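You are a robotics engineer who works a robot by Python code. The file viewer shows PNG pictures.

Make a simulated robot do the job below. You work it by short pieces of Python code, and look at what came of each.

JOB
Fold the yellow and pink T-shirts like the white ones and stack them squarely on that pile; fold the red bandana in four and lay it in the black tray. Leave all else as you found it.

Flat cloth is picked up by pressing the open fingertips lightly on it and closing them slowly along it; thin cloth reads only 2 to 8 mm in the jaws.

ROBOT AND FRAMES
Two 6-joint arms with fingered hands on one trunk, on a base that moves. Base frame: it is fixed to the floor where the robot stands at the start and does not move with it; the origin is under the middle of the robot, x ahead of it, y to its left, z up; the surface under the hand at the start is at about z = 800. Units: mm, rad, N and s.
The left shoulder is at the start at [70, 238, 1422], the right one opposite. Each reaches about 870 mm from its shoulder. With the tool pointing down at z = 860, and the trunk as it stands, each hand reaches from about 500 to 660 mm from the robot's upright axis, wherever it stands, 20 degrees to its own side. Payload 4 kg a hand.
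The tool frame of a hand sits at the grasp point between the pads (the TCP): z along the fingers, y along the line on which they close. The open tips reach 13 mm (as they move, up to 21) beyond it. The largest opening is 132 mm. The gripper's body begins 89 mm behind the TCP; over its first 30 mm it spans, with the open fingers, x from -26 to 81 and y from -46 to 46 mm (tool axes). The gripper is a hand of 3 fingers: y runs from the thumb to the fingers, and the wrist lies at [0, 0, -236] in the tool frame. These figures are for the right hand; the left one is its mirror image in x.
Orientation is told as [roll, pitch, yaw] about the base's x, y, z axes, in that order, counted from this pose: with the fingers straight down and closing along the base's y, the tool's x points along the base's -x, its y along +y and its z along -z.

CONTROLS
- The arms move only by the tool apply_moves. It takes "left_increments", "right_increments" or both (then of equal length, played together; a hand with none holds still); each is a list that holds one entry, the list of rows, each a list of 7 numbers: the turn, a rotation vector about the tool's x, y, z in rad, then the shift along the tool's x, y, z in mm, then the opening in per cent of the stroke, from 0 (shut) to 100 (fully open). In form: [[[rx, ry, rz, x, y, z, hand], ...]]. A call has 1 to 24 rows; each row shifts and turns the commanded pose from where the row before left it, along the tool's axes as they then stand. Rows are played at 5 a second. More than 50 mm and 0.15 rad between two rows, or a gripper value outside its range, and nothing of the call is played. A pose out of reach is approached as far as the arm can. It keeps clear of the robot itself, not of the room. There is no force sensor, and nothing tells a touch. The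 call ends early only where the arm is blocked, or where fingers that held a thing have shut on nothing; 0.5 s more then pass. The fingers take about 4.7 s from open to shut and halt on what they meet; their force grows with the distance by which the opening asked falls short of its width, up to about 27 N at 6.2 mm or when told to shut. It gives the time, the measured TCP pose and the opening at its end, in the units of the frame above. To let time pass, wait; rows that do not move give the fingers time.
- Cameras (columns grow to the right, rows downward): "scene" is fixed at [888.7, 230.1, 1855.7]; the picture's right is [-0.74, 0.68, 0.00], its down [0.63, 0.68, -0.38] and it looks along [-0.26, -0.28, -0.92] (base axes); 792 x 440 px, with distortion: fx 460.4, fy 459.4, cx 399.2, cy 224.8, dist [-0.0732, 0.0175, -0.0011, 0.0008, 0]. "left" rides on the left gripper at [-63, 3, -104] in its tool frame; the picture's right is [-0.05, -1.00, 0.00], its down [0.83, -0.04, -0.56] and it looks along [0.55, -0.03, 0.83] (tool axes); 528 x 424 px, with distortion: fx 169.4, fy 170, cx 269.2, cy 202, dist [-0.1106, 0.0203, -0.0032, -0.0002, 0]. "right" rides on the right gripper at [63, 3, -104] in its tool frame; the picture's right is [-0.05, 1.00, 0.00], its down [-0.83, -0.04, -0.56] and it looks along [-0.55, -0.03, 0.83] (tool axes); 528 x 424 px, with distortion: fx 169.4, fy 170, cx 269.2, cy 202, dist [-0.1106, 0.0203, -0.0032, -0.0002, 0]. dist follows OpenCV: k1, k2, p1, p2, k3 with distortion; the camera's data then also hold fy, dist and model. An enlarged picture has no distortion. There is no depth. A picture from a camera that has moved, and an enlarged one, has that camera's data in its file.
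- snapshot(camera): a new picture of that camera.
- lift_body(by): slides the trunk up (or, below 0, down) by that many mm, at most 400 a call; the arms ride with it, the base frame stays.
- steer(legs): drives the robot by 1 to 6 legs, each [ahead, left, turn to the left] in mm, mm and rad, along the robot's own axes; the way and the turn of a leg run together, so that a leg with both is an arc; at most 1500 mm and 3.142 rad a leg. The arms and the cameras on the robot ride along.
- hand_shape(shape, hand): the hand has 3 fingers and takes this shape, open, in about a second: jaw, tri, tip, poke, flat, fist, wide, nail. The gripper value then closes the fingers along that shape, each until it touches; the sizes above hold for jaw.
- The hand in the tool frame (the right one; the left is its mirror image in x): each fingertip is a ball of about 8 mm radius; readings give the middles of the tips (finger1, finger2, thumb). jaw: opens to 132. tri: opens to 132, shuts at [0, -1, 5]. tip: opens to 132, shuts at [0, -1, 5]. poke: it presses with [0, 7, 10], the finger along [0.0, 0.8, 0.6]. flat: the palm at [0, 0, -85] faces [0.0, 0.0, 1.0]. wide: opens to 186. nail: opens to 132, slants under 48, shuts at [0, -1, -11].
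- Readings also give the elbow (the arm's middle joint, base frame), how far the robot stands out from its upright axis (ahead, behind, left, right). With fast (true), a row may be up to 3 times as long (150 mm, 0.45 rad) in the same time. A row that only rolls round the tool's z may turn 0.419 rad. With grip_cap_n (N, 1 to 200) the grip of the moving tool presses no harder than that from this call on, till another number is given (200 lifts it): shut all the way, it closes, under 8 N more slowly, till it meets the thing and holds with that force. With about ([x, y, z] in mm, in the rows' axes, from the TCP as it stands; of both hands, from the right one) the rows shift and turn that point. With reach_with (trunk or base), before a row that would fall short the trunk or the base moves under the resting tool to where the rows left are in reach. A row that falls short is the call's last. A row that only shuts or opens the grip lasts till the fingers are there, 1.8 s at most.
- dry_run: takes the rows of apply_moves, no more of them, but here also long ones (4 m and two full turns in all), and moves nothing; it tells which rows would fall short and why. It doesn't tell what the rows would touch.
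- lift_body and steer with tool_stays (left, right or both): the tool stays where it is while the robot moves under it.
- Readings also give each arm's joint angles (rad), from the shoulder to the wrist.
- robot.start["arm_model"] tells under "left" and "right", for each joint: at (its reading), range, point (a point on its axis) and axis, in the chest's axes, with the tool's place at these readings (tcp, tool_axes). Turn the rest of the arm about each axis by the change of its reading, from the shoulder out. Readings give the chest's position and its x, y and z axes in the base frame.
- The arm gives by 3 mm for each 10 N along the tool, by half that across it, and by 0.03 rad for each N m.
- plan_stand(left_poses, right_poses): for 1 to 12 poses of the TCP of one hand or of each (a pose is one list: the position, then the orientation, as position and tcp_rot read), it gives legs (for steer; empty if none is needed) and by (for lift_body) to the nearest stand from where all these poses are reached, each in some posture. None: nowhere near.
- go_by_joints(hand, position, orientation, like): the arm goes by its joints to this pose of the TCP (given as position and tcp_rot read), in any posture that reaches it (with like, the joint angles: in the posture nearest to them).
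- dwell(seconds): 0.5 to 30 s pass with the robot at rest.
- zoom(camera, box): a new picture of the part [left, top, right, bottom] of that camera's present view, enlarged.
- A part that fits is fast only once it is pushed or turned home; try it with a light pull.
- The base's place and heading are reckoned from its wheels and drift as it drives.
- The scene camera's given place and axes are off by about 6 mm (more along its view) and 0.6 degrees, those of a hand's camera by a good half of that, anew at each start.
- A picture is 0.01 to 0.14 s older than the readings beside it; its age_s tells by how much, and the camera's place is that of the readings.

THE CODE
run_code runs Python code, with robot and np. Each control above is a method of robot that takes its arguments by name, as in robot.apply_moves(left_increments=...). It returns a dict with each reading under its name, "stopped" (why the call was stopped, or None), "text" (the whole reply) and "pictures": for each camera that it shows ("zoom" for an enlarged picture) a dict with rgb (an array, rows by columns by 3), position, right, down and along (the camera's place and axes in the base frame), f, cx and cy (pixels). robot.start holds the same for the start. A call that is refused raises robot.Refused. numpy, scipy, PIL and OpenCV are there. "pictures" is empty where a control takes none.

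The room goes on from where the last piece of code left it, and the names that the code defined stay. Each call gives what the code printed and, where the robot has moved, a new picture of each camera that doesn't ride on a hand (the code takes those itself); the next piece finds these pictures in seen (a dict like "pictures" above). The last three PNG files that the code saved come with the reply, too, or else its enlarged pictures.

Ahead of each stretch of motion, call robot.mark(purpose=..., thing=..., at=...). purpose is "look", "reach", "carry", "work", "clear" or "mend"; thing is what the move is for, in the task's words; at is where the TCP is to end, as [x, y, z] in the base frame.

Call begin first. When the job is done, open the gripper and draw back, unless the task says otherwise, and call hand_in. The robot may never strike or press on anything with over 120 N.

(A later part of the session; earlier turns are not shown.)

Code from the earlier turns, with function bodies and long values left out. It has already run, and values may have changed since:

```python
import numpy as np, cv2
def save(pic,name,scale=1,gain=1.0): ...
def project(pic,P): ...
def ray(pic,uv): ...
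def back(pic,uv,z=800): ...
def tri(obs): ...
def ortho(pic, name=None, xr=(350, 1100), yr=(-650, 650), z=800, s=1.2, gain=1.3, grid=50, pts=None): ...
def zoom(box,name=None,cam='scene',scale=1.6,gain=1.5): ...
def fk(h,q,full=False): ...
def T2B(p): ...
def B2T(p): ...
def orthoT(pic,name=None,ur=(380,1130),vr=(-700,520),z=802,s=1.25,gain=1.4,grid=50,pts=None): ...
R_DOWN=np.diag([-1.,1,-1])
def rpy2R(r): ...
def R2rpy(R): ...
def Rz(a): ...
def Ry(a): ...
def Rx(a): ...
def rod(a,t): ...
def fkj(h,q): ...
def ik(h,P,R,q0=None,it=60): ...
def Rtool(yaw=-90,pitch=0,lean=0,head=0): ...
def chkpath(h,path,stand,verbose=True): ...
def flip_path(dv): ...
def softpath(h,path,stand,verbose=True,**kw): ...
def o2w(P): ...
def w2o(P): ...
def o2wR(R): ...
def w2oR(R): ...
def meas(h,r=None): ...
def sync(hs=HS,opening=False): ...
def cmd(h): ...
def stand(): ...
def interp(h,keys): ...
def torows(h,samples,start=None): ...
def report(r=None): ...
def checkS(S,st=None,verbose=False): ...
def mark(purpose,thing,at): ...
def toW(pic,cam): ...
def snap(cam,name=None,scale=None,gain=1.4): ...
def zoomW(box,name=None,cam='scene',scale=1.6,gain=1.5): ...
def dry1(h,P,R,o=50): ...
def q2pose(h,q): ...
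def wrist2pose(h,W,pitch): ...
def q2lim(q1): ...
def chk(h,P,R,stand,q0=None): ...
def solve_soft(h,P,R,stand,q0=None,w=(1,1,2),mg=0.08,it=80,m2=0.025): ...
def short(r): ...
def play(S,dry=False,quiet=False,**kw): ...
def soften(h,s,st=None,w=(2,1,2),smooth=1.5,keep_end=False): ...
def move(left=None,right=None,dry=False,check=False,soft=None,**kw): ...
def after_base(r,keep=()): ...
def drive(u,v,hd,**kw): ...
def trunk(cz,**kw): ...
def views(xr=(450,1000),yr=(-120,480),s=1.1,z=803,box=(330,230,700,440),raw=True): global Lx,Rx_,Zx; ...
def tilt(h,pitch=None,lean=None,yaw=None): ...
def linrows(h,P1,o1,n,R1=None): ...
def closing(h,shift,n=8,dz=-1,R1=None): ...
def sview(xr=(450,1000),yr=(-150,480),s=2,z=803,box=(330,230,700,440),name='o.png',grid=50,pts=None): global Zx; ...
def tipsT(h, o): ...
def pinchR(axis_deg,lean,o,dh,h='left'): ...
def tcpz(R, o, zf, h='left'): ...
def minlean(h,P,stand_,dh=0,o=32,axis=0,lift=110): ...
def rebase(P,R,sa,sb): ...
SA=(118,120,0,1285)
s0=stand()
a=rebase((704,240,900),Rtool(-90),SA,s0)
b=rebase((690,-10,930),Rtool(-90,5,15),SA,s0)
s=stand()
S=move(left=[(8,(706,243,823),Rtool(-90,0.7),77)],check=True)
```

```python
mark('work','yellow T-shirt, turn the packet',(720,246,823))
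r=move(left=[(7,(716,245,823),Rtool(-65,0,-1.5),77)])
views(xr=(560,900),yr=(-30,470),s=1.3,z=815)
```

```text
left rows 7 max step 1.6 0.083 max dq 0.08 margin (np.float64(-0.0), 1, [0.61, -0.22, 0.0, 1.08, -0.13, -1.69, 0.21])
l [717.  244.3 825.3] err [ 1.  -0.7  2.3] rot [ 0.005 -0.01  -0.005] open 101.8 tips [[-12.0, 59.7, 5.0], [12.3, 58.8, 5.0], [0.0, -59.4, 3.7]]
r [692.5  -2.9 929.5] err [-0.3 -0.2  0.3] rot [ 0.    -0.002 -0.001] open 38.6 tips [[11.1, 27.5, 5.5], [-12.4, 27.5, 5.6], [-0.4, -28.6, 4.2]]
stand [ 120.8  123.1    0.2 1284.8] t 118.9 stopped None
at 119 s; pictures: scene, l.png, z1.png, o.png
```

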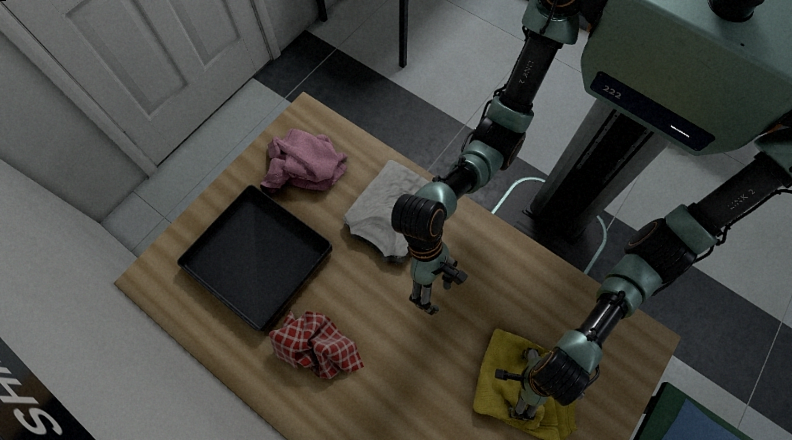

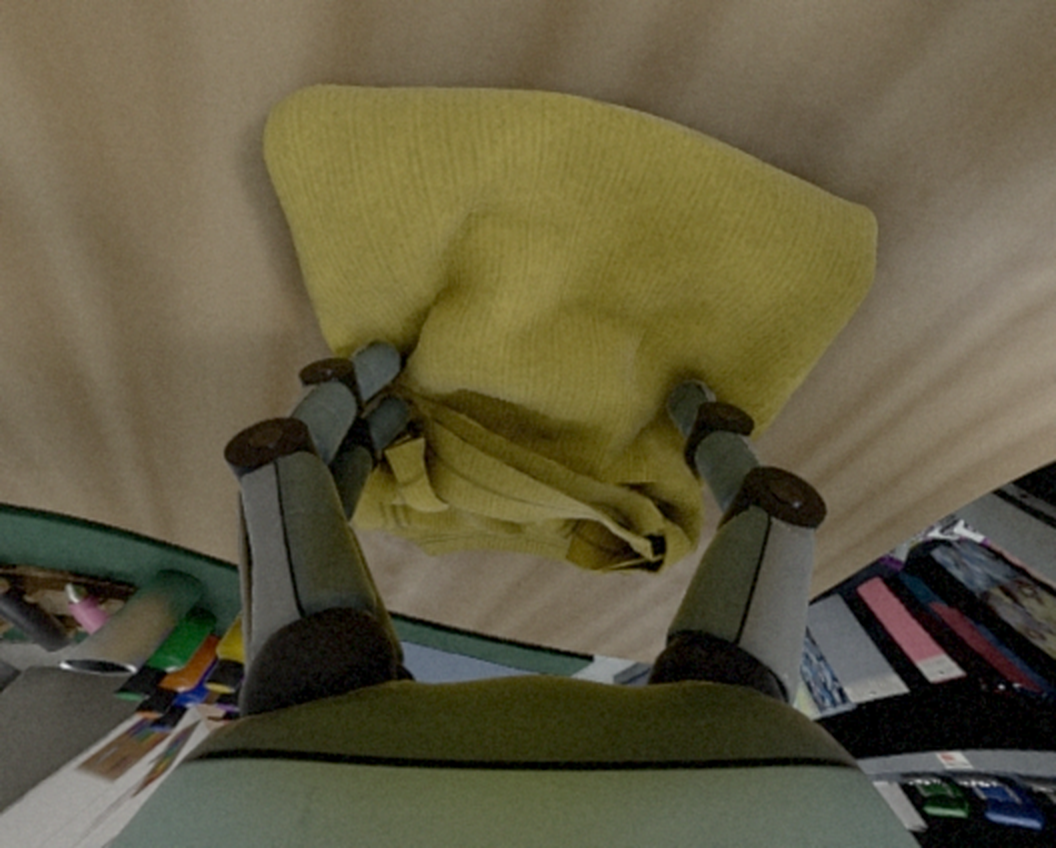

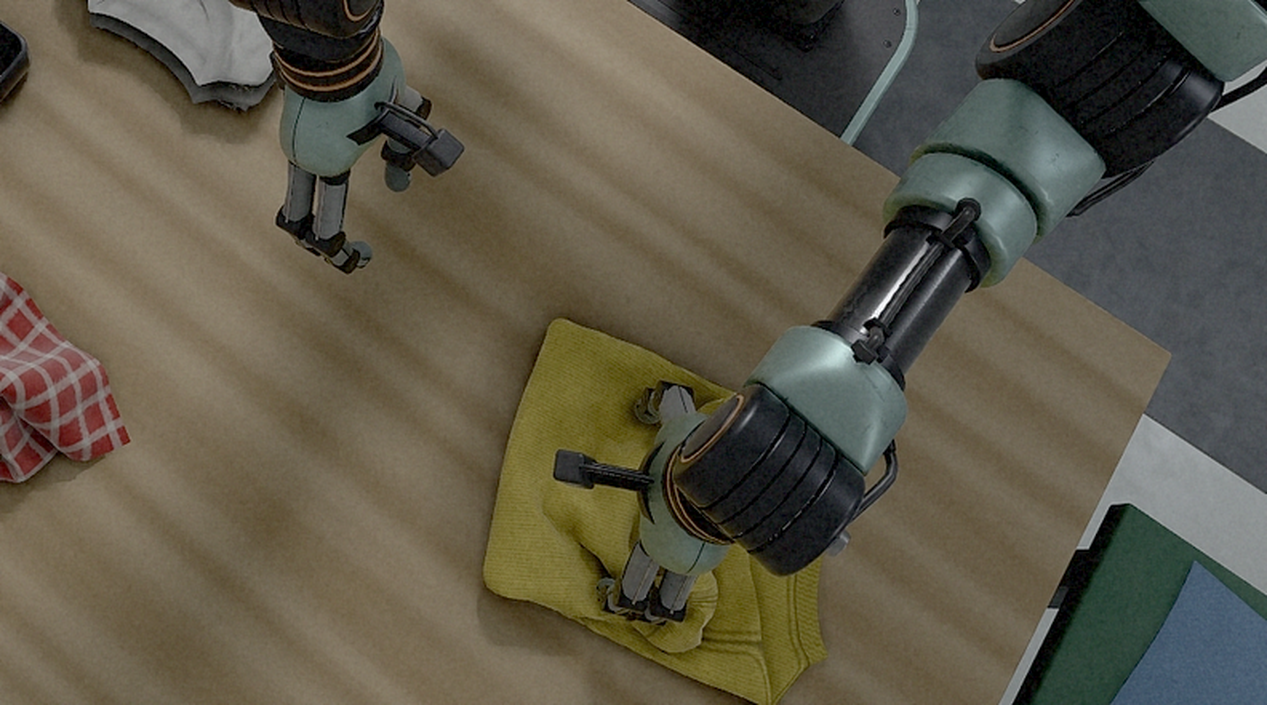

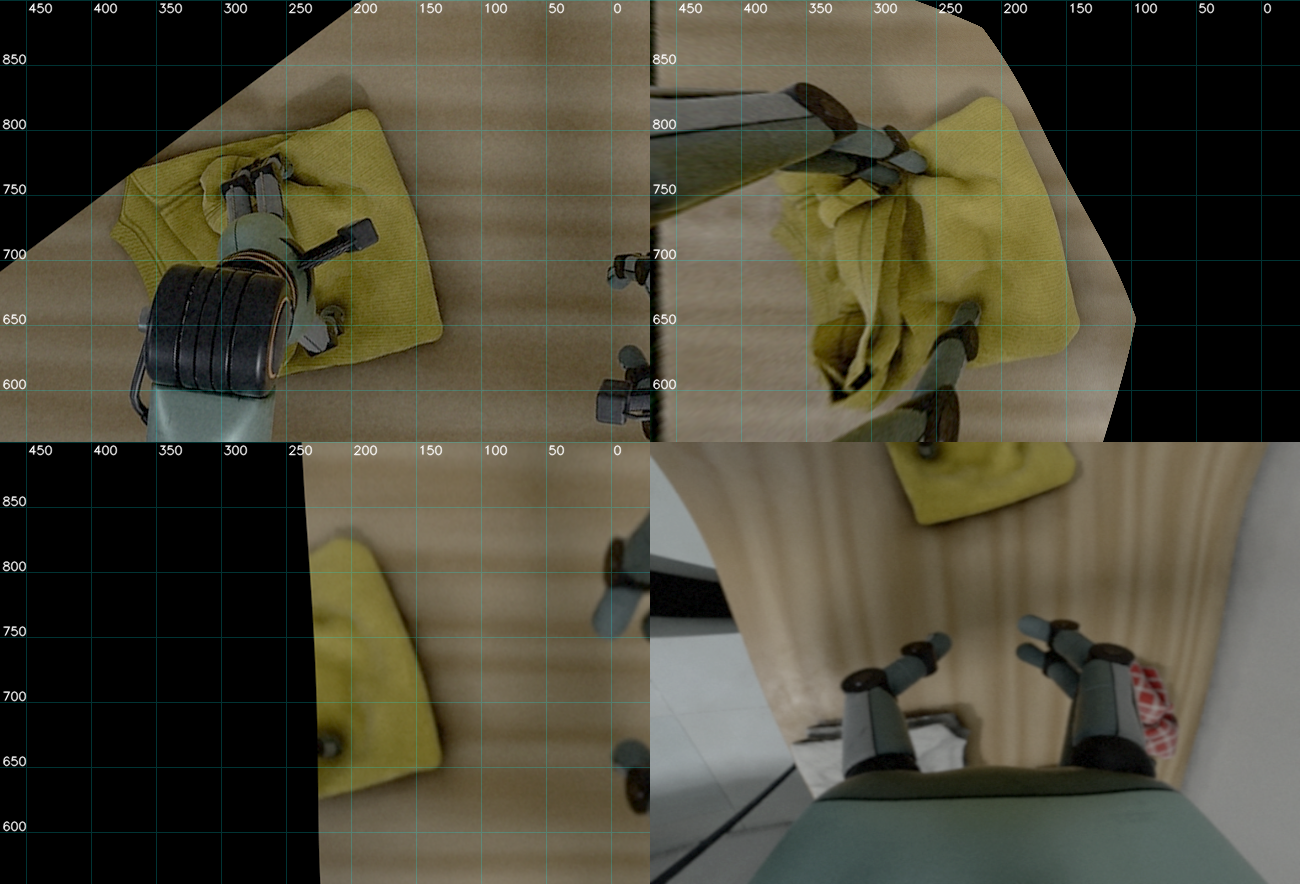

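```python
r=move(left=[(14,(720,246,823),Rtool(8,0,0),77)])
views(xr=(540,900),yr=(-30,470),s=1.3,z=815)
```

```text
left rows 14 max step 0.4 0.124 max dq 0.13 margin (np.float64(0.01), 13, [0.67, -0.23, 0.0, 0.99, -0.18, -1.67, 1.83])
l [720.7 246.1 824.7] err [0.7 0.1 1.7] rot [ 0.005  0.001 -0.004] open 101.5 tips [[-12.0, 59.7, 5.0], [12.3, 58.8, 5.0], [0.0, -59.4, 3.7]]
r [692.7  -2.7 929.5] err [-0.2 -0.1  0.3] rot [ 0.    -0.002 -0.001] open 38.6 tips [[11.1, 27.5, 5.5], [-12.4, 27.5, 5.6], [-0.4, -28.6, 4.2]]
stand [ 120.7  123.1    0.2 1284.8] t 122.4 stopped None
at 122 s; pictures: scene, l.png, z1.png, o.png
```

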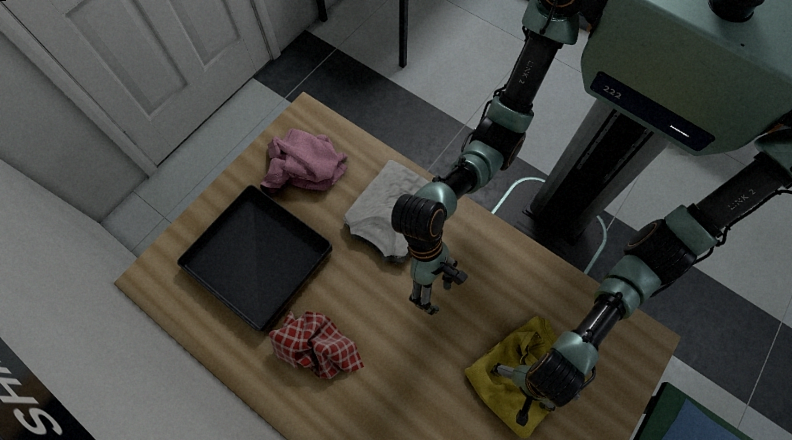

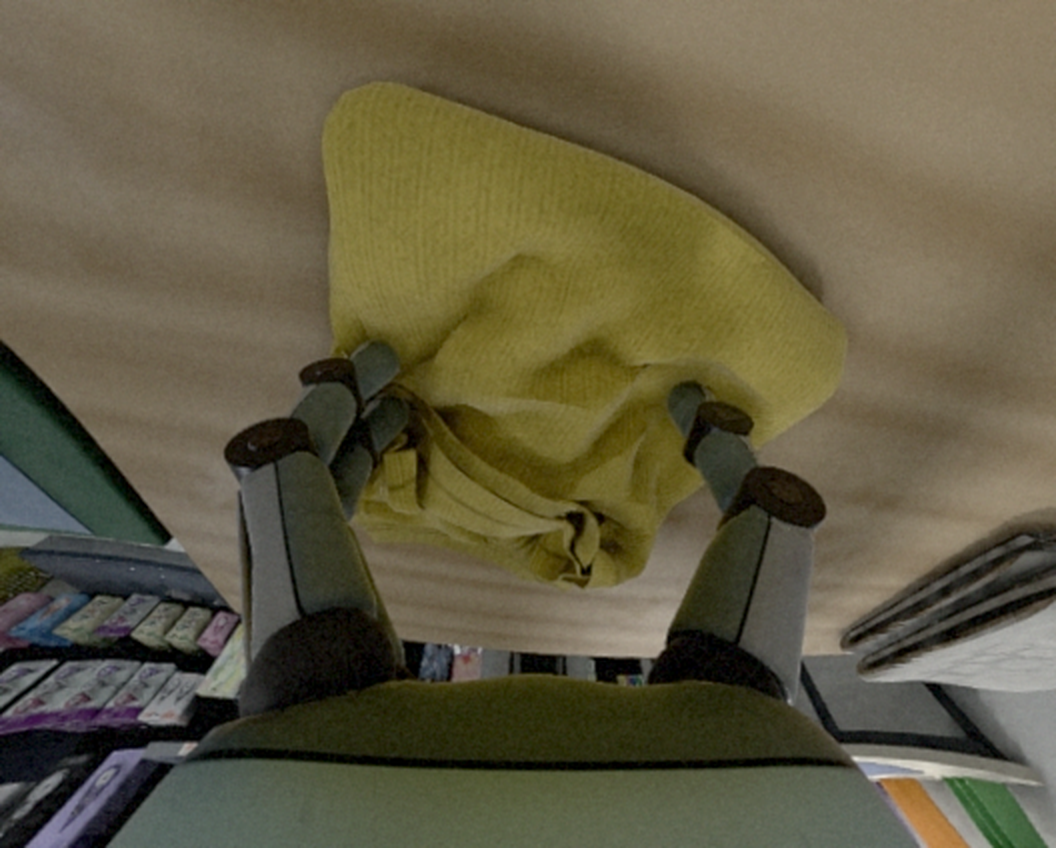

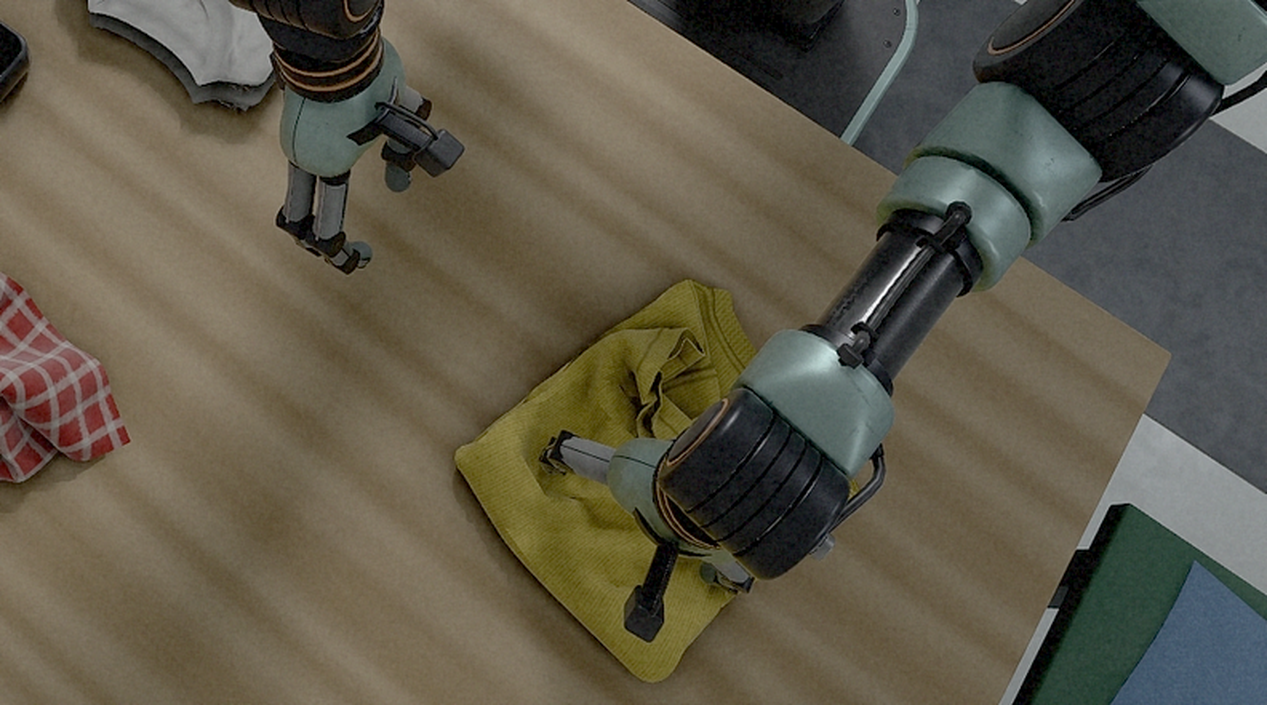

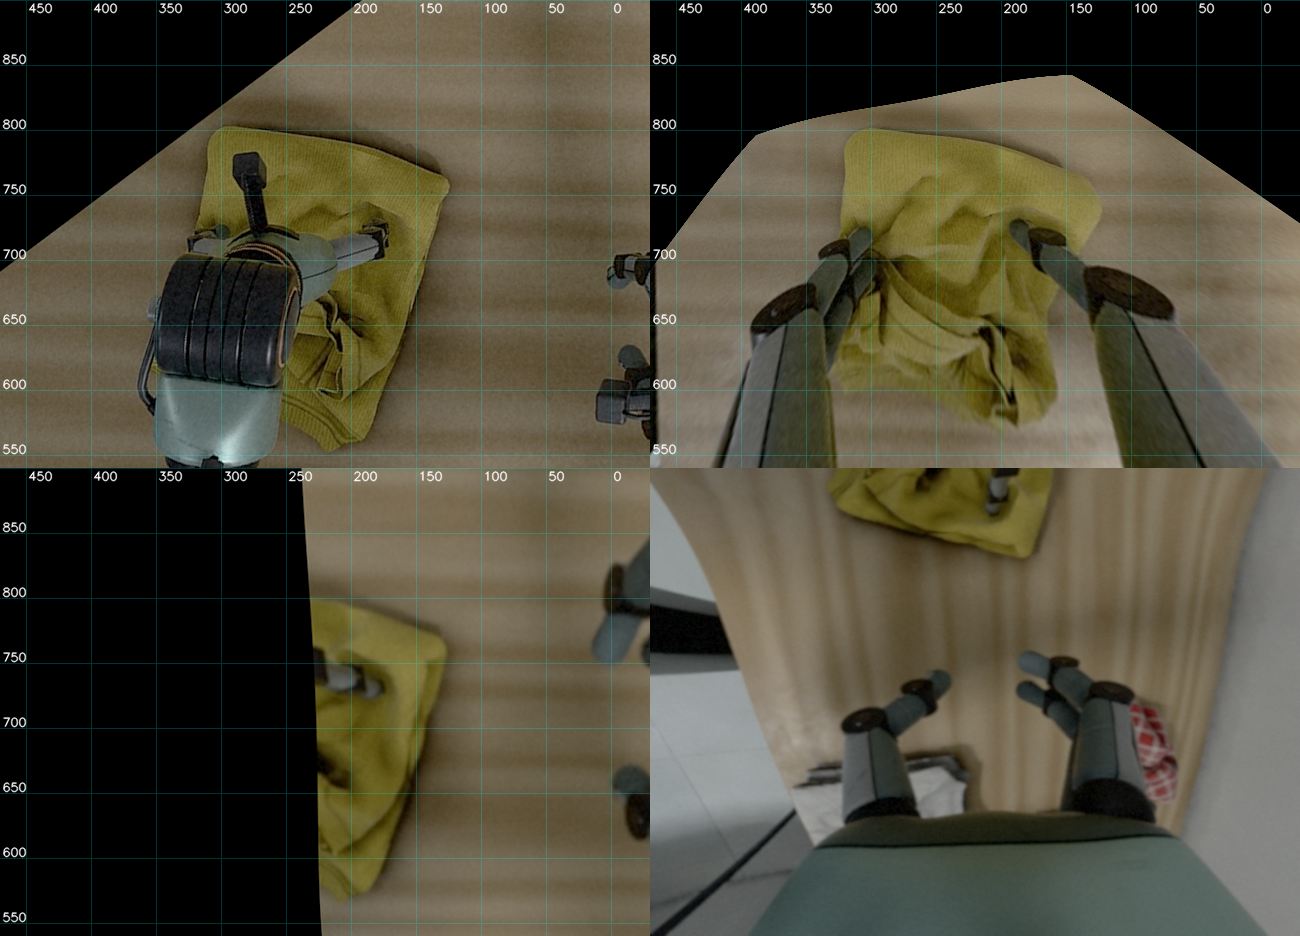

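```python
for cz in (1230,1285):
  for u0 in (150,170):
    SB=(u0,222,0,cz); print(SB,minlean('left',(783,283,820),SB,dh=-10,o=44,axis=-10),minlean('right',(757,165,820),SB,dh=-10,o=44,axis=-15))
SB=(160,222,0,1285); s0=stand()
RLp,pl_=pinchR(-10,-20,44,-9); RRp,pr_=pinchR(-15,28,44,-9); print(pl_,pr_)
a=rebase((780,283,890),RLp,SB,s0); b=rebase((755,165,890),RRp,SB,s0); print(a[0],b[0])
mark('reach','yellow T-shirt, fold edge of the packet',(780,283,890))
r=move(left=[(4,(720,246,865),Rtool(0,0,0),70),(15,*a,33)],right=[(19,*b,33)],soft=True)
r=drive(*SB[:3])
views(xr=(540,900),yr=(-30,470),s=1.3,z=815)
```

```text
(150, 222, 0, 1230) 12 14
(170, 222, 0, 1230) 4 24
(150, 222, 0, 1285) 99 2
(170, 222, 0, 1285) 12 22
-3.290254954735576 -1.9251308053542855
[740.52939208 185.94723175 889.8       ] [715.88350405  67.87276286 889.8       ]
left rows 19 max step 13.1 0.164 max dq 0.15 margin (np.float64(0.03), 8, [0.72, -0.22, 0.0, 1.06, -0.08, -1.81, 1.2])
right rows 19 max step 5.9 0.022 max dq 0.02 margin (np.float64(0.04), 18, [0.56, -0.17, 0.0, 1.3, 0.33, -1.72, 0.43])
Traceback (most recent call last):
  File "code55", line 9, in <module>
    r=move(left=[(4,(720,246,865),Rtool(0,0,0),70),(15,*a,33)],right=[(19,*b,33)],soft=True)
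  File "code16", line 37, in move
    return play(S,dry,**kw)
  File "code16", line 13, in play
    r=robot.apply_moves(**a,**kw); ST['last']=r
Refused: row 10 steps farther than a row can; nothing moved
at 122 s; pictures: scene
```

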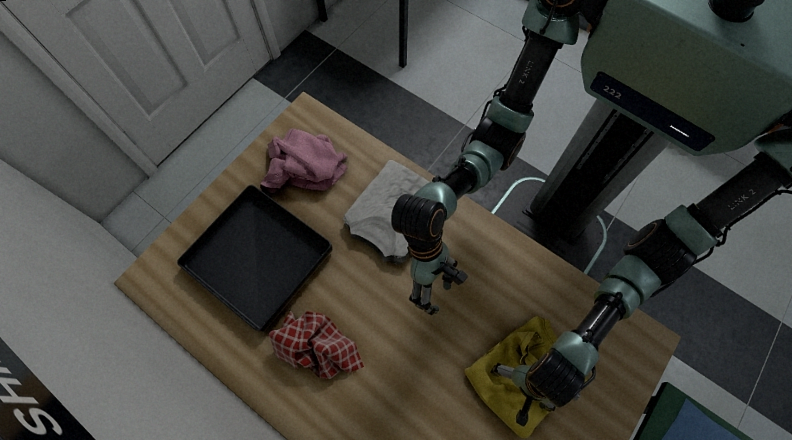

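```python
RLp,pl_=pinchR(-10,-19,44,-9); RRp,pr_=pinchR(-15,23,44,-9)
a=rebase((780,283,890),RLp,SB,s0); b=rebase((755,165,890),RRp,SB,s0)
r=move(left=[(4,(720,246,865),Rtool(0,0,0),70),(19,*a,33)],right=[(23,*b,33)],soft=True)
r=drive(*SB[:3])
views(xr=(540,900),yr=(-30,470),s=1.3,z=815)
```

```text
left rows 23 max step 13.3 0.127 max dq 0.12 margin (np.float64(0.03), 0, [0.7, -0.22, 0.0, 0.96, -0.15, -1.7, 1.81])
right rows 23 max step 4.8 0.018 max dq 0.02 margin (np.float64(0.03), 16, [0.58, -0.17, 0.0, 1.32, 0.26, -1.79, 0.38])
l [741.1 185.8 889.8] err [ 0.6 -0.1  0. ] rot [-0.001  0.002 -0.001] open 43.2 tips [[-12.6, 29.7, 5.0], [11.3, 29.8, 4.5], [0.4, -30.4, 4.2]]
r [716.1  67.9 890. ] err [0.2 0.  0.2] rot [ 0.001 -0.001  0.002] open 40.8 tips [[11.3, 28.6, 5.5], [-12.0, 28.7, 5.8], [0.5, -28.8, 3.7]]
stand [ 120.8  123.1    0.2 1284.8] t 127.4 stopped None
l [780.1 282.9 889.7] err [0. 0. 0.] rot [0. 0. 0.] open 43.2 tips [[-12.6, 29.7, 5.0], [11.3, 29.8, 4.5], [0.4, -30.4, 4.2]]
r [754.9 165.4 889.9] err [0. 0. 0.] rot [0. 0. 0.] open 40.8 tips [[11.3, 28.6, 5.5], [-12.0, 28.7, 5.8], [0.5, -28.8, 3.7]]
stand [ 156.6  218.8    0.  1284.8] t 129.2 stopped None
at 129 s; pictures: scene, l.png, z1.png, o.png
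```

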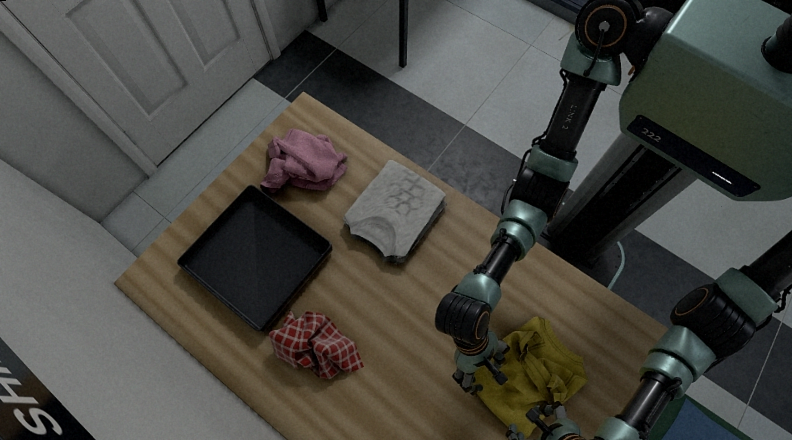

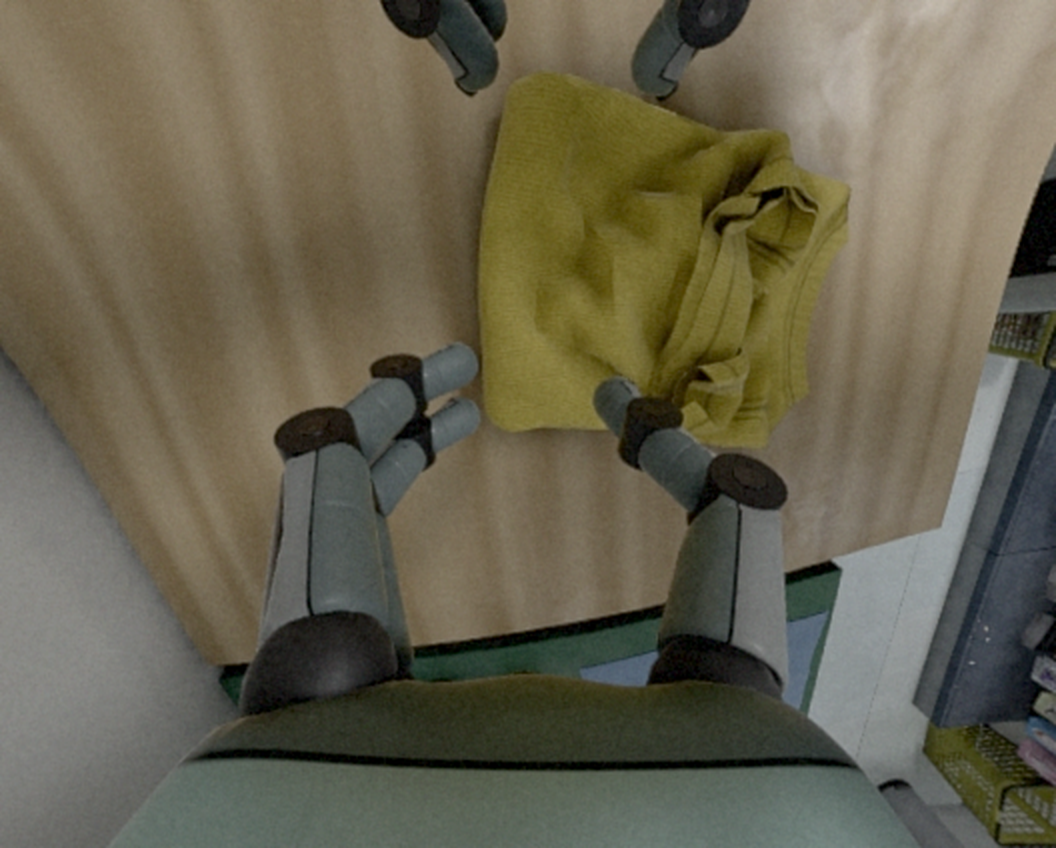

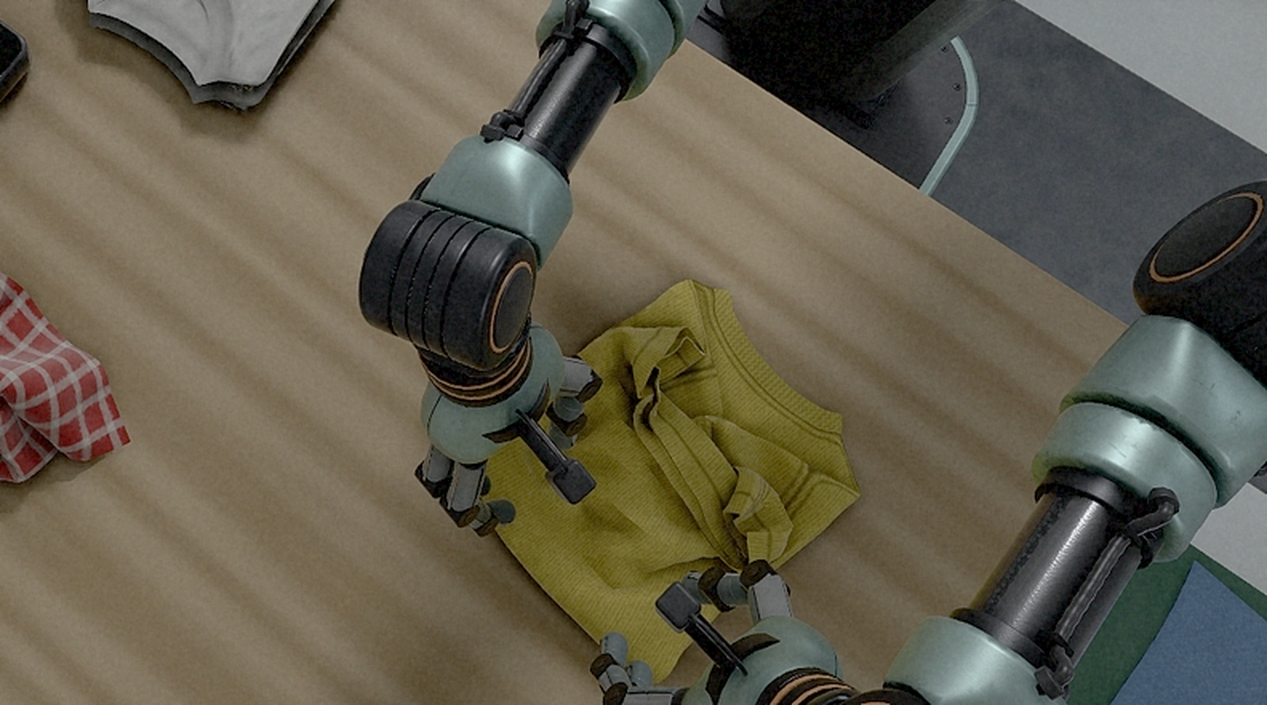

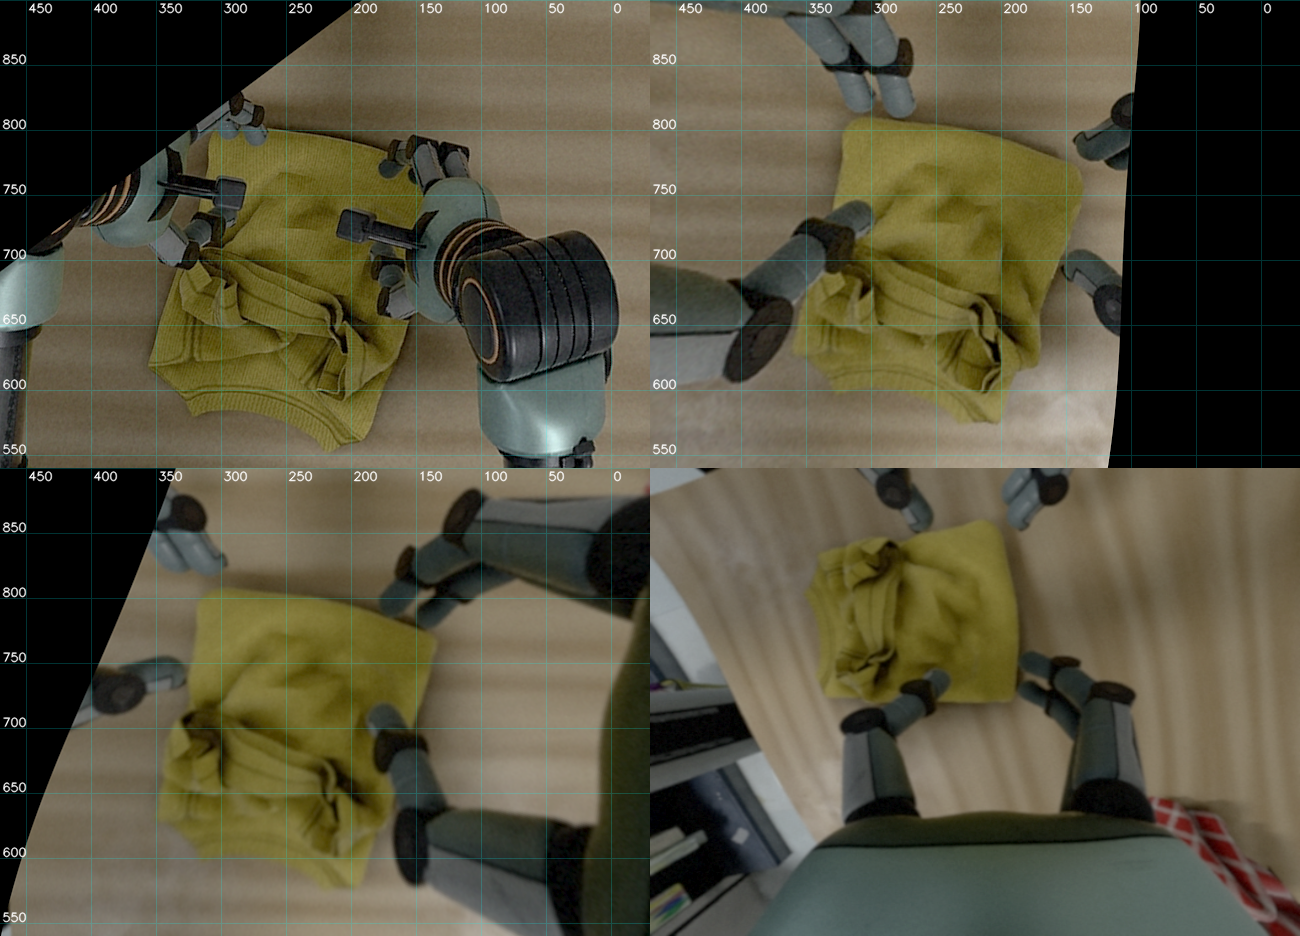

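```python
RLp,pl_=pinchR(-8,-19,44,-8); RRp,pr_=pinchR(-15,23,44,-8)
zl_=tcpz(RLp,44,808); zr_=tcpz(RRp,44,808); print(zl_,zr_)
r=move(left=[(4,(786,295,850),RLp,33),(4,(786,295,zl_),RLp,33),(1,None,None,33)],right=[(4,(764,170,850),RRp,33),(4,(764,170,zr_),RRp,33),(1,None,None,33)])
z=zoomW([170,110,370,250],'z1.png',cam='left');z=zoomW([170,110,370,250],'z2.png',cam='right')
```

```text
818.0495356619032 818.3374450333456
left rows 9 max step 12.6 0.013 max dq 0.07 margin (np.float64(0.13), 0, [0.91, -0.17, 0.0, 0.72, 0.23, -1.7, 0.0])
right rows 9 max step 12.3 0.017 max dq 0.04 margin (np.float64(0.02), 3, [0.62, -0.2, 0.0, 1.1, 0.22, -1.61, 0.4])
l [786.2 295.  819.5] err [0.2 0.  1.5] rot [-0.002 -0.002  0.   ] open 43.5 tips [[-12.6, 29.7, 5.0], [11.3, 29.8, 4.5], [0.4, -30.4, 4.2]]
r [764.  170.  820.6] err [-0.   0.   2.3] rot [ 0.005 -0.003 -0.001] open 40.8 tips [[11.3, 28.6, 5.5], [-11.9, 28.9, 5.4], [0.5, -28.8, 3.7]]
stand [ 156.6  218.8    0.  1285. ] t 131.1 stopped None
at 131 s; pictures: scene, z1.png, z2.png
```

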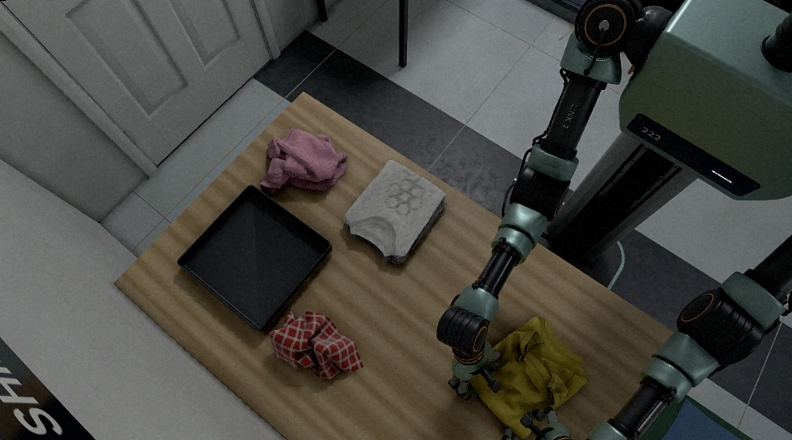

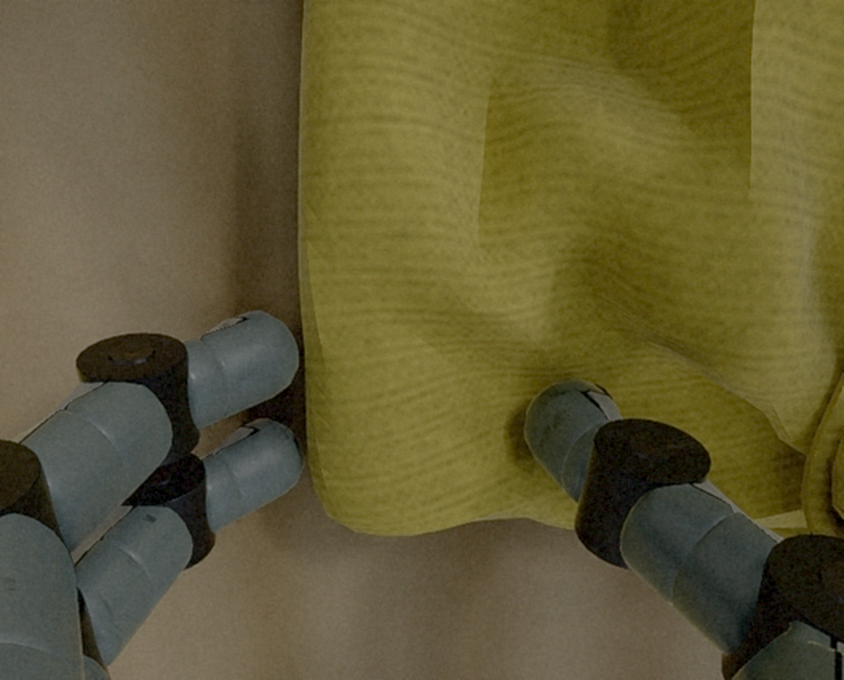

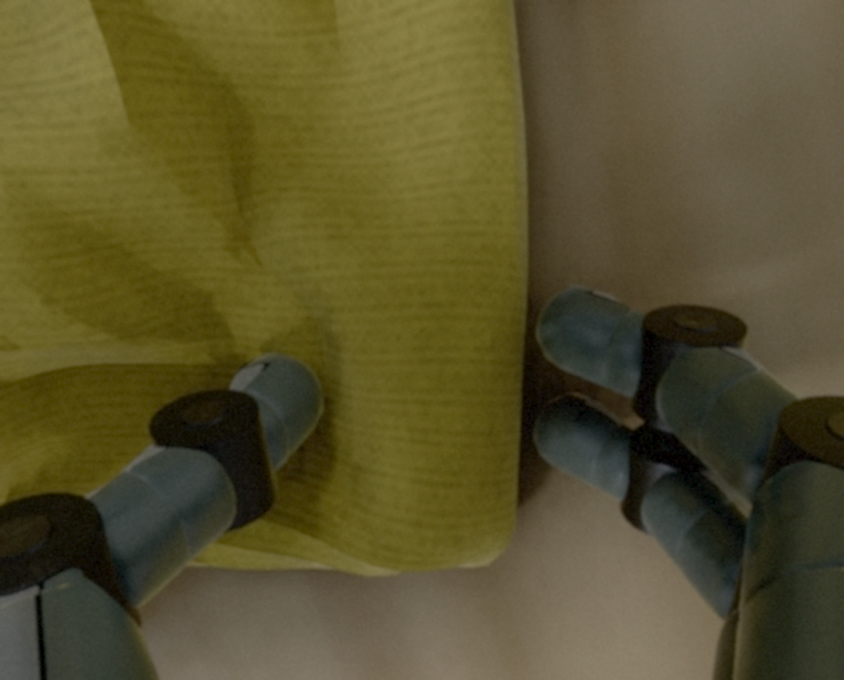

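```python
mark('work','yellow T-shirt, pinch the fold',(782,295,818))
S=dict(left=closing('left',(-4,0.5),n=10,dz=0),right=closing('right',(-3,0.8),n=10,dz=0)); checkS(S)
r=play(S)
z=zoomW([170,110,370,250],'z1.png',cam='left');z=zoomW([170,110,370,250],'z2.png',cam='right');z=zoomW([440,300,600,440],'z3.png',gain=1.7)
```

```text
left rows 12 max step 0.4 0.0 max dq 0.01 margin (np.float64(0.16), 4, [0.96, -0.14, 0.0, 0.43, 0.25, -1.44, -0.06])
right rows 12 max step 0.3 0.0 max dq 0.0 margin (np.float64(0.02), 3, [0.61, -0.19, 0.0, 1.01, 0.23, -1.52, 0.37])
l [782.6 295.8 818.7] err [0.6 0.3 0.7] rot [-0.001 -0.001  0.002] open 11.9 tips [[-12.0, 11.5, 2.8], [12.5, 10.9, 3.0], [0.0, -7.7, 1.5]]
r [761.7 170.2 818.9] err [ 0.7 -0.6  0.6] rot [ 0.006 -0.001 -0.002] open 14.0 tips [[13.2, 9.7, 3.8], [-12.1, 10.7, 2.7], [-0.6, -9.9, 1.4]]
stand [ 156.6  218.8    0.  1284.8] t 134.8 stopped None
at 135 s; pictures: scene, z1.png, z2.png, z3.png
```

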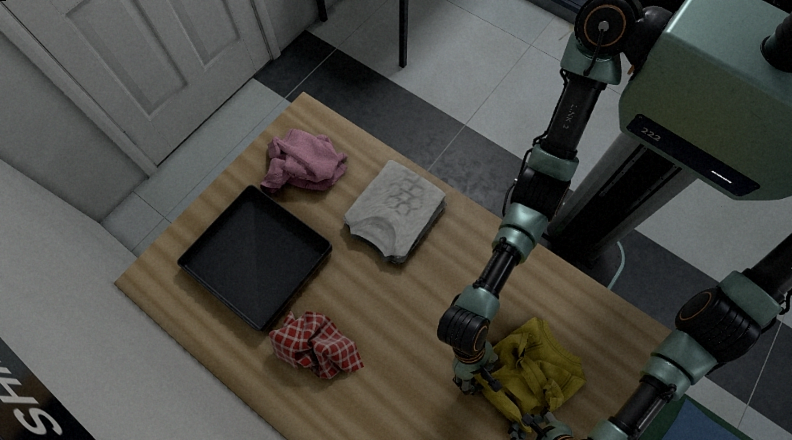

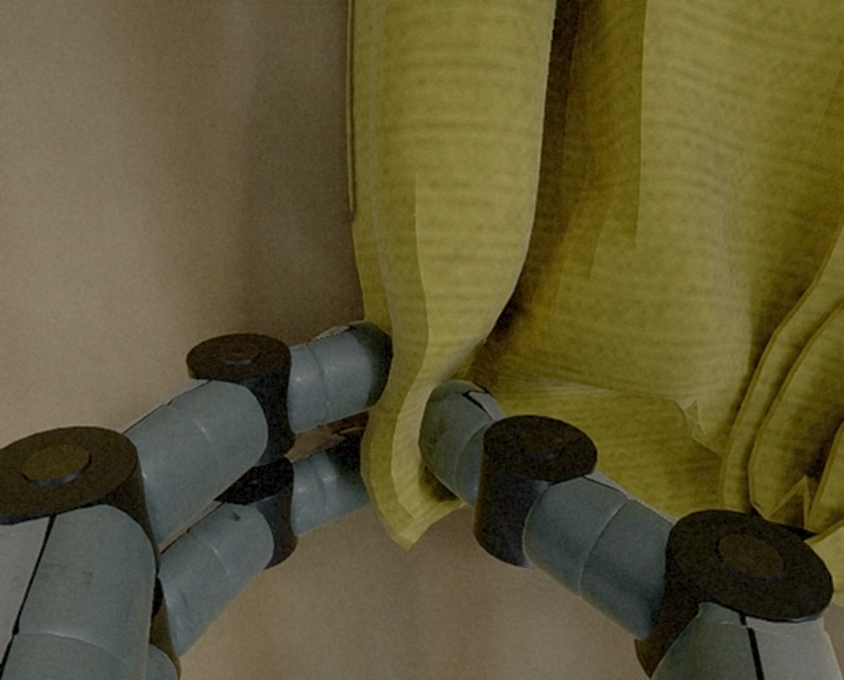

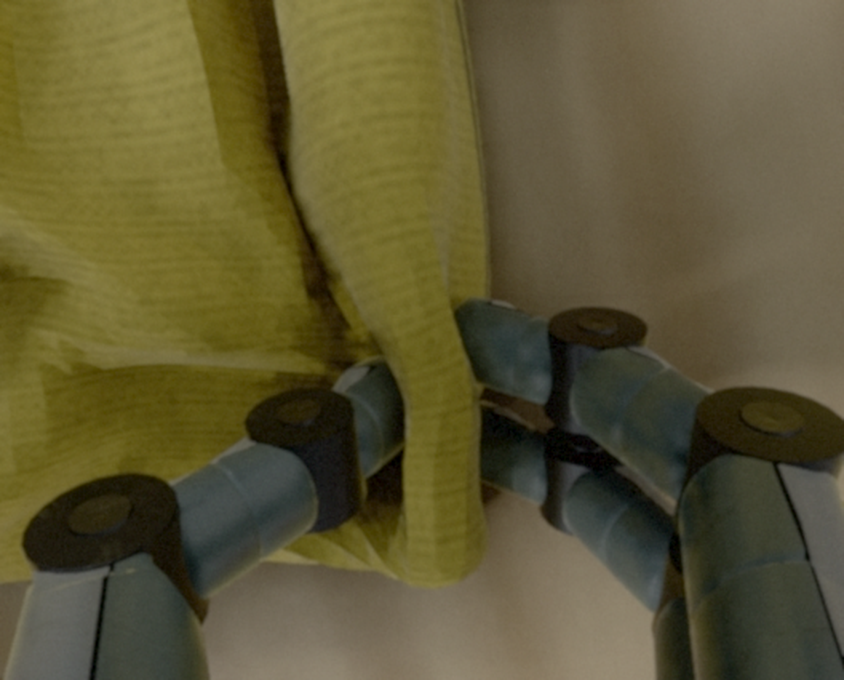

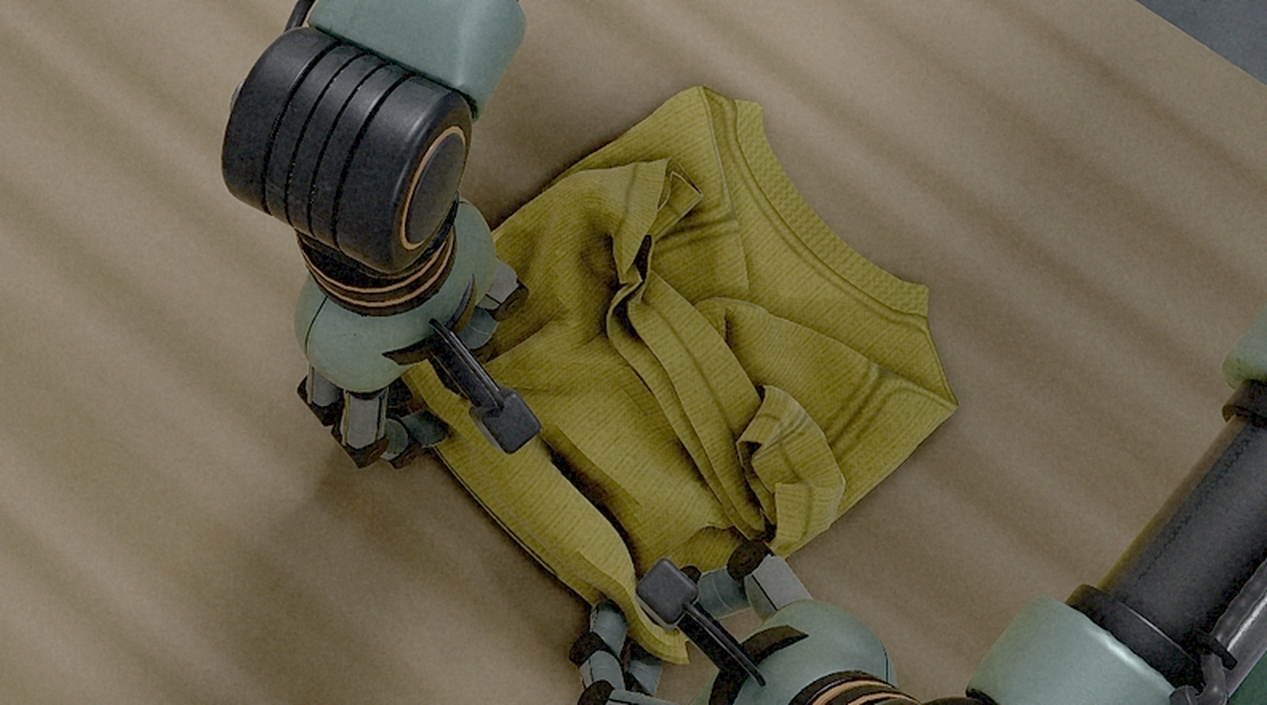

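```python
def Rh(pitch,lean,axis=0): return Rz(np.radians(axis))@Ry(-np.radians(pitch))@Rx(np.radians(lean))@Rz(-np.pi/2)@R_DOWN
mark('carry','yellow T-shirt, to the pile',(465,-156,865))
r=move(left=[(7,(775,293,885),Rh(12,-21,-6),0),(8,(810,288,1000),Rh(38,-24,-2),0),(9,(930,284,1095),Rh(58,-24),0)],
       right=[(7,(760,167,885),Rh(12,25,-9),0),(8,(805,161,1000),Rh(38,26,-3),0),(9,(930,157,1095),Rh(58,24),0)],soft=True)
Lx=snap('left','l.png');Rx_=snap('right','r.png');z=zoomW([380,280,620,440],'z1.png',gain=1.7)
```

```text
left rows 24 max step 21.3 0.064 max dq 0.13 margin (np.float64(0.03), 9, [0.53, -0.16, 0.0, 1.45, 0.28, -1.64, -0.03])
right rows 24 max step 21.7 0.066 max dq 0.06 margin (np.float64(0.03), 0, [0.59, -0.18, 0.0, 1.06, 0.27, -1.53, 0.35])
l [ 929.9  284.4 1095.1] err [-0.1  0.4  0.1] rot [ 0.     0.003 -0.001] open 10.8 tips [[-11.5, 11.9, 4.1], [11.4, 11.1, 3.8], [-0.8, -6.9, 1.3]]
r [ 930.   156.7 1095. ] err [ 0.  -0.3 -0. ] rot [ 0.     0.001 -0.003] open 12.2 tips [[13.2, 9.7, 3.8], [-12.5, 11.3, 4.7], [-0.4, -7.8, 0.6]]
stand [ 156.6  218.8    0.  1284.8] t 140.1 stopped None
at 141 s; pictures: scene, l.png, r.png, z1.png
```

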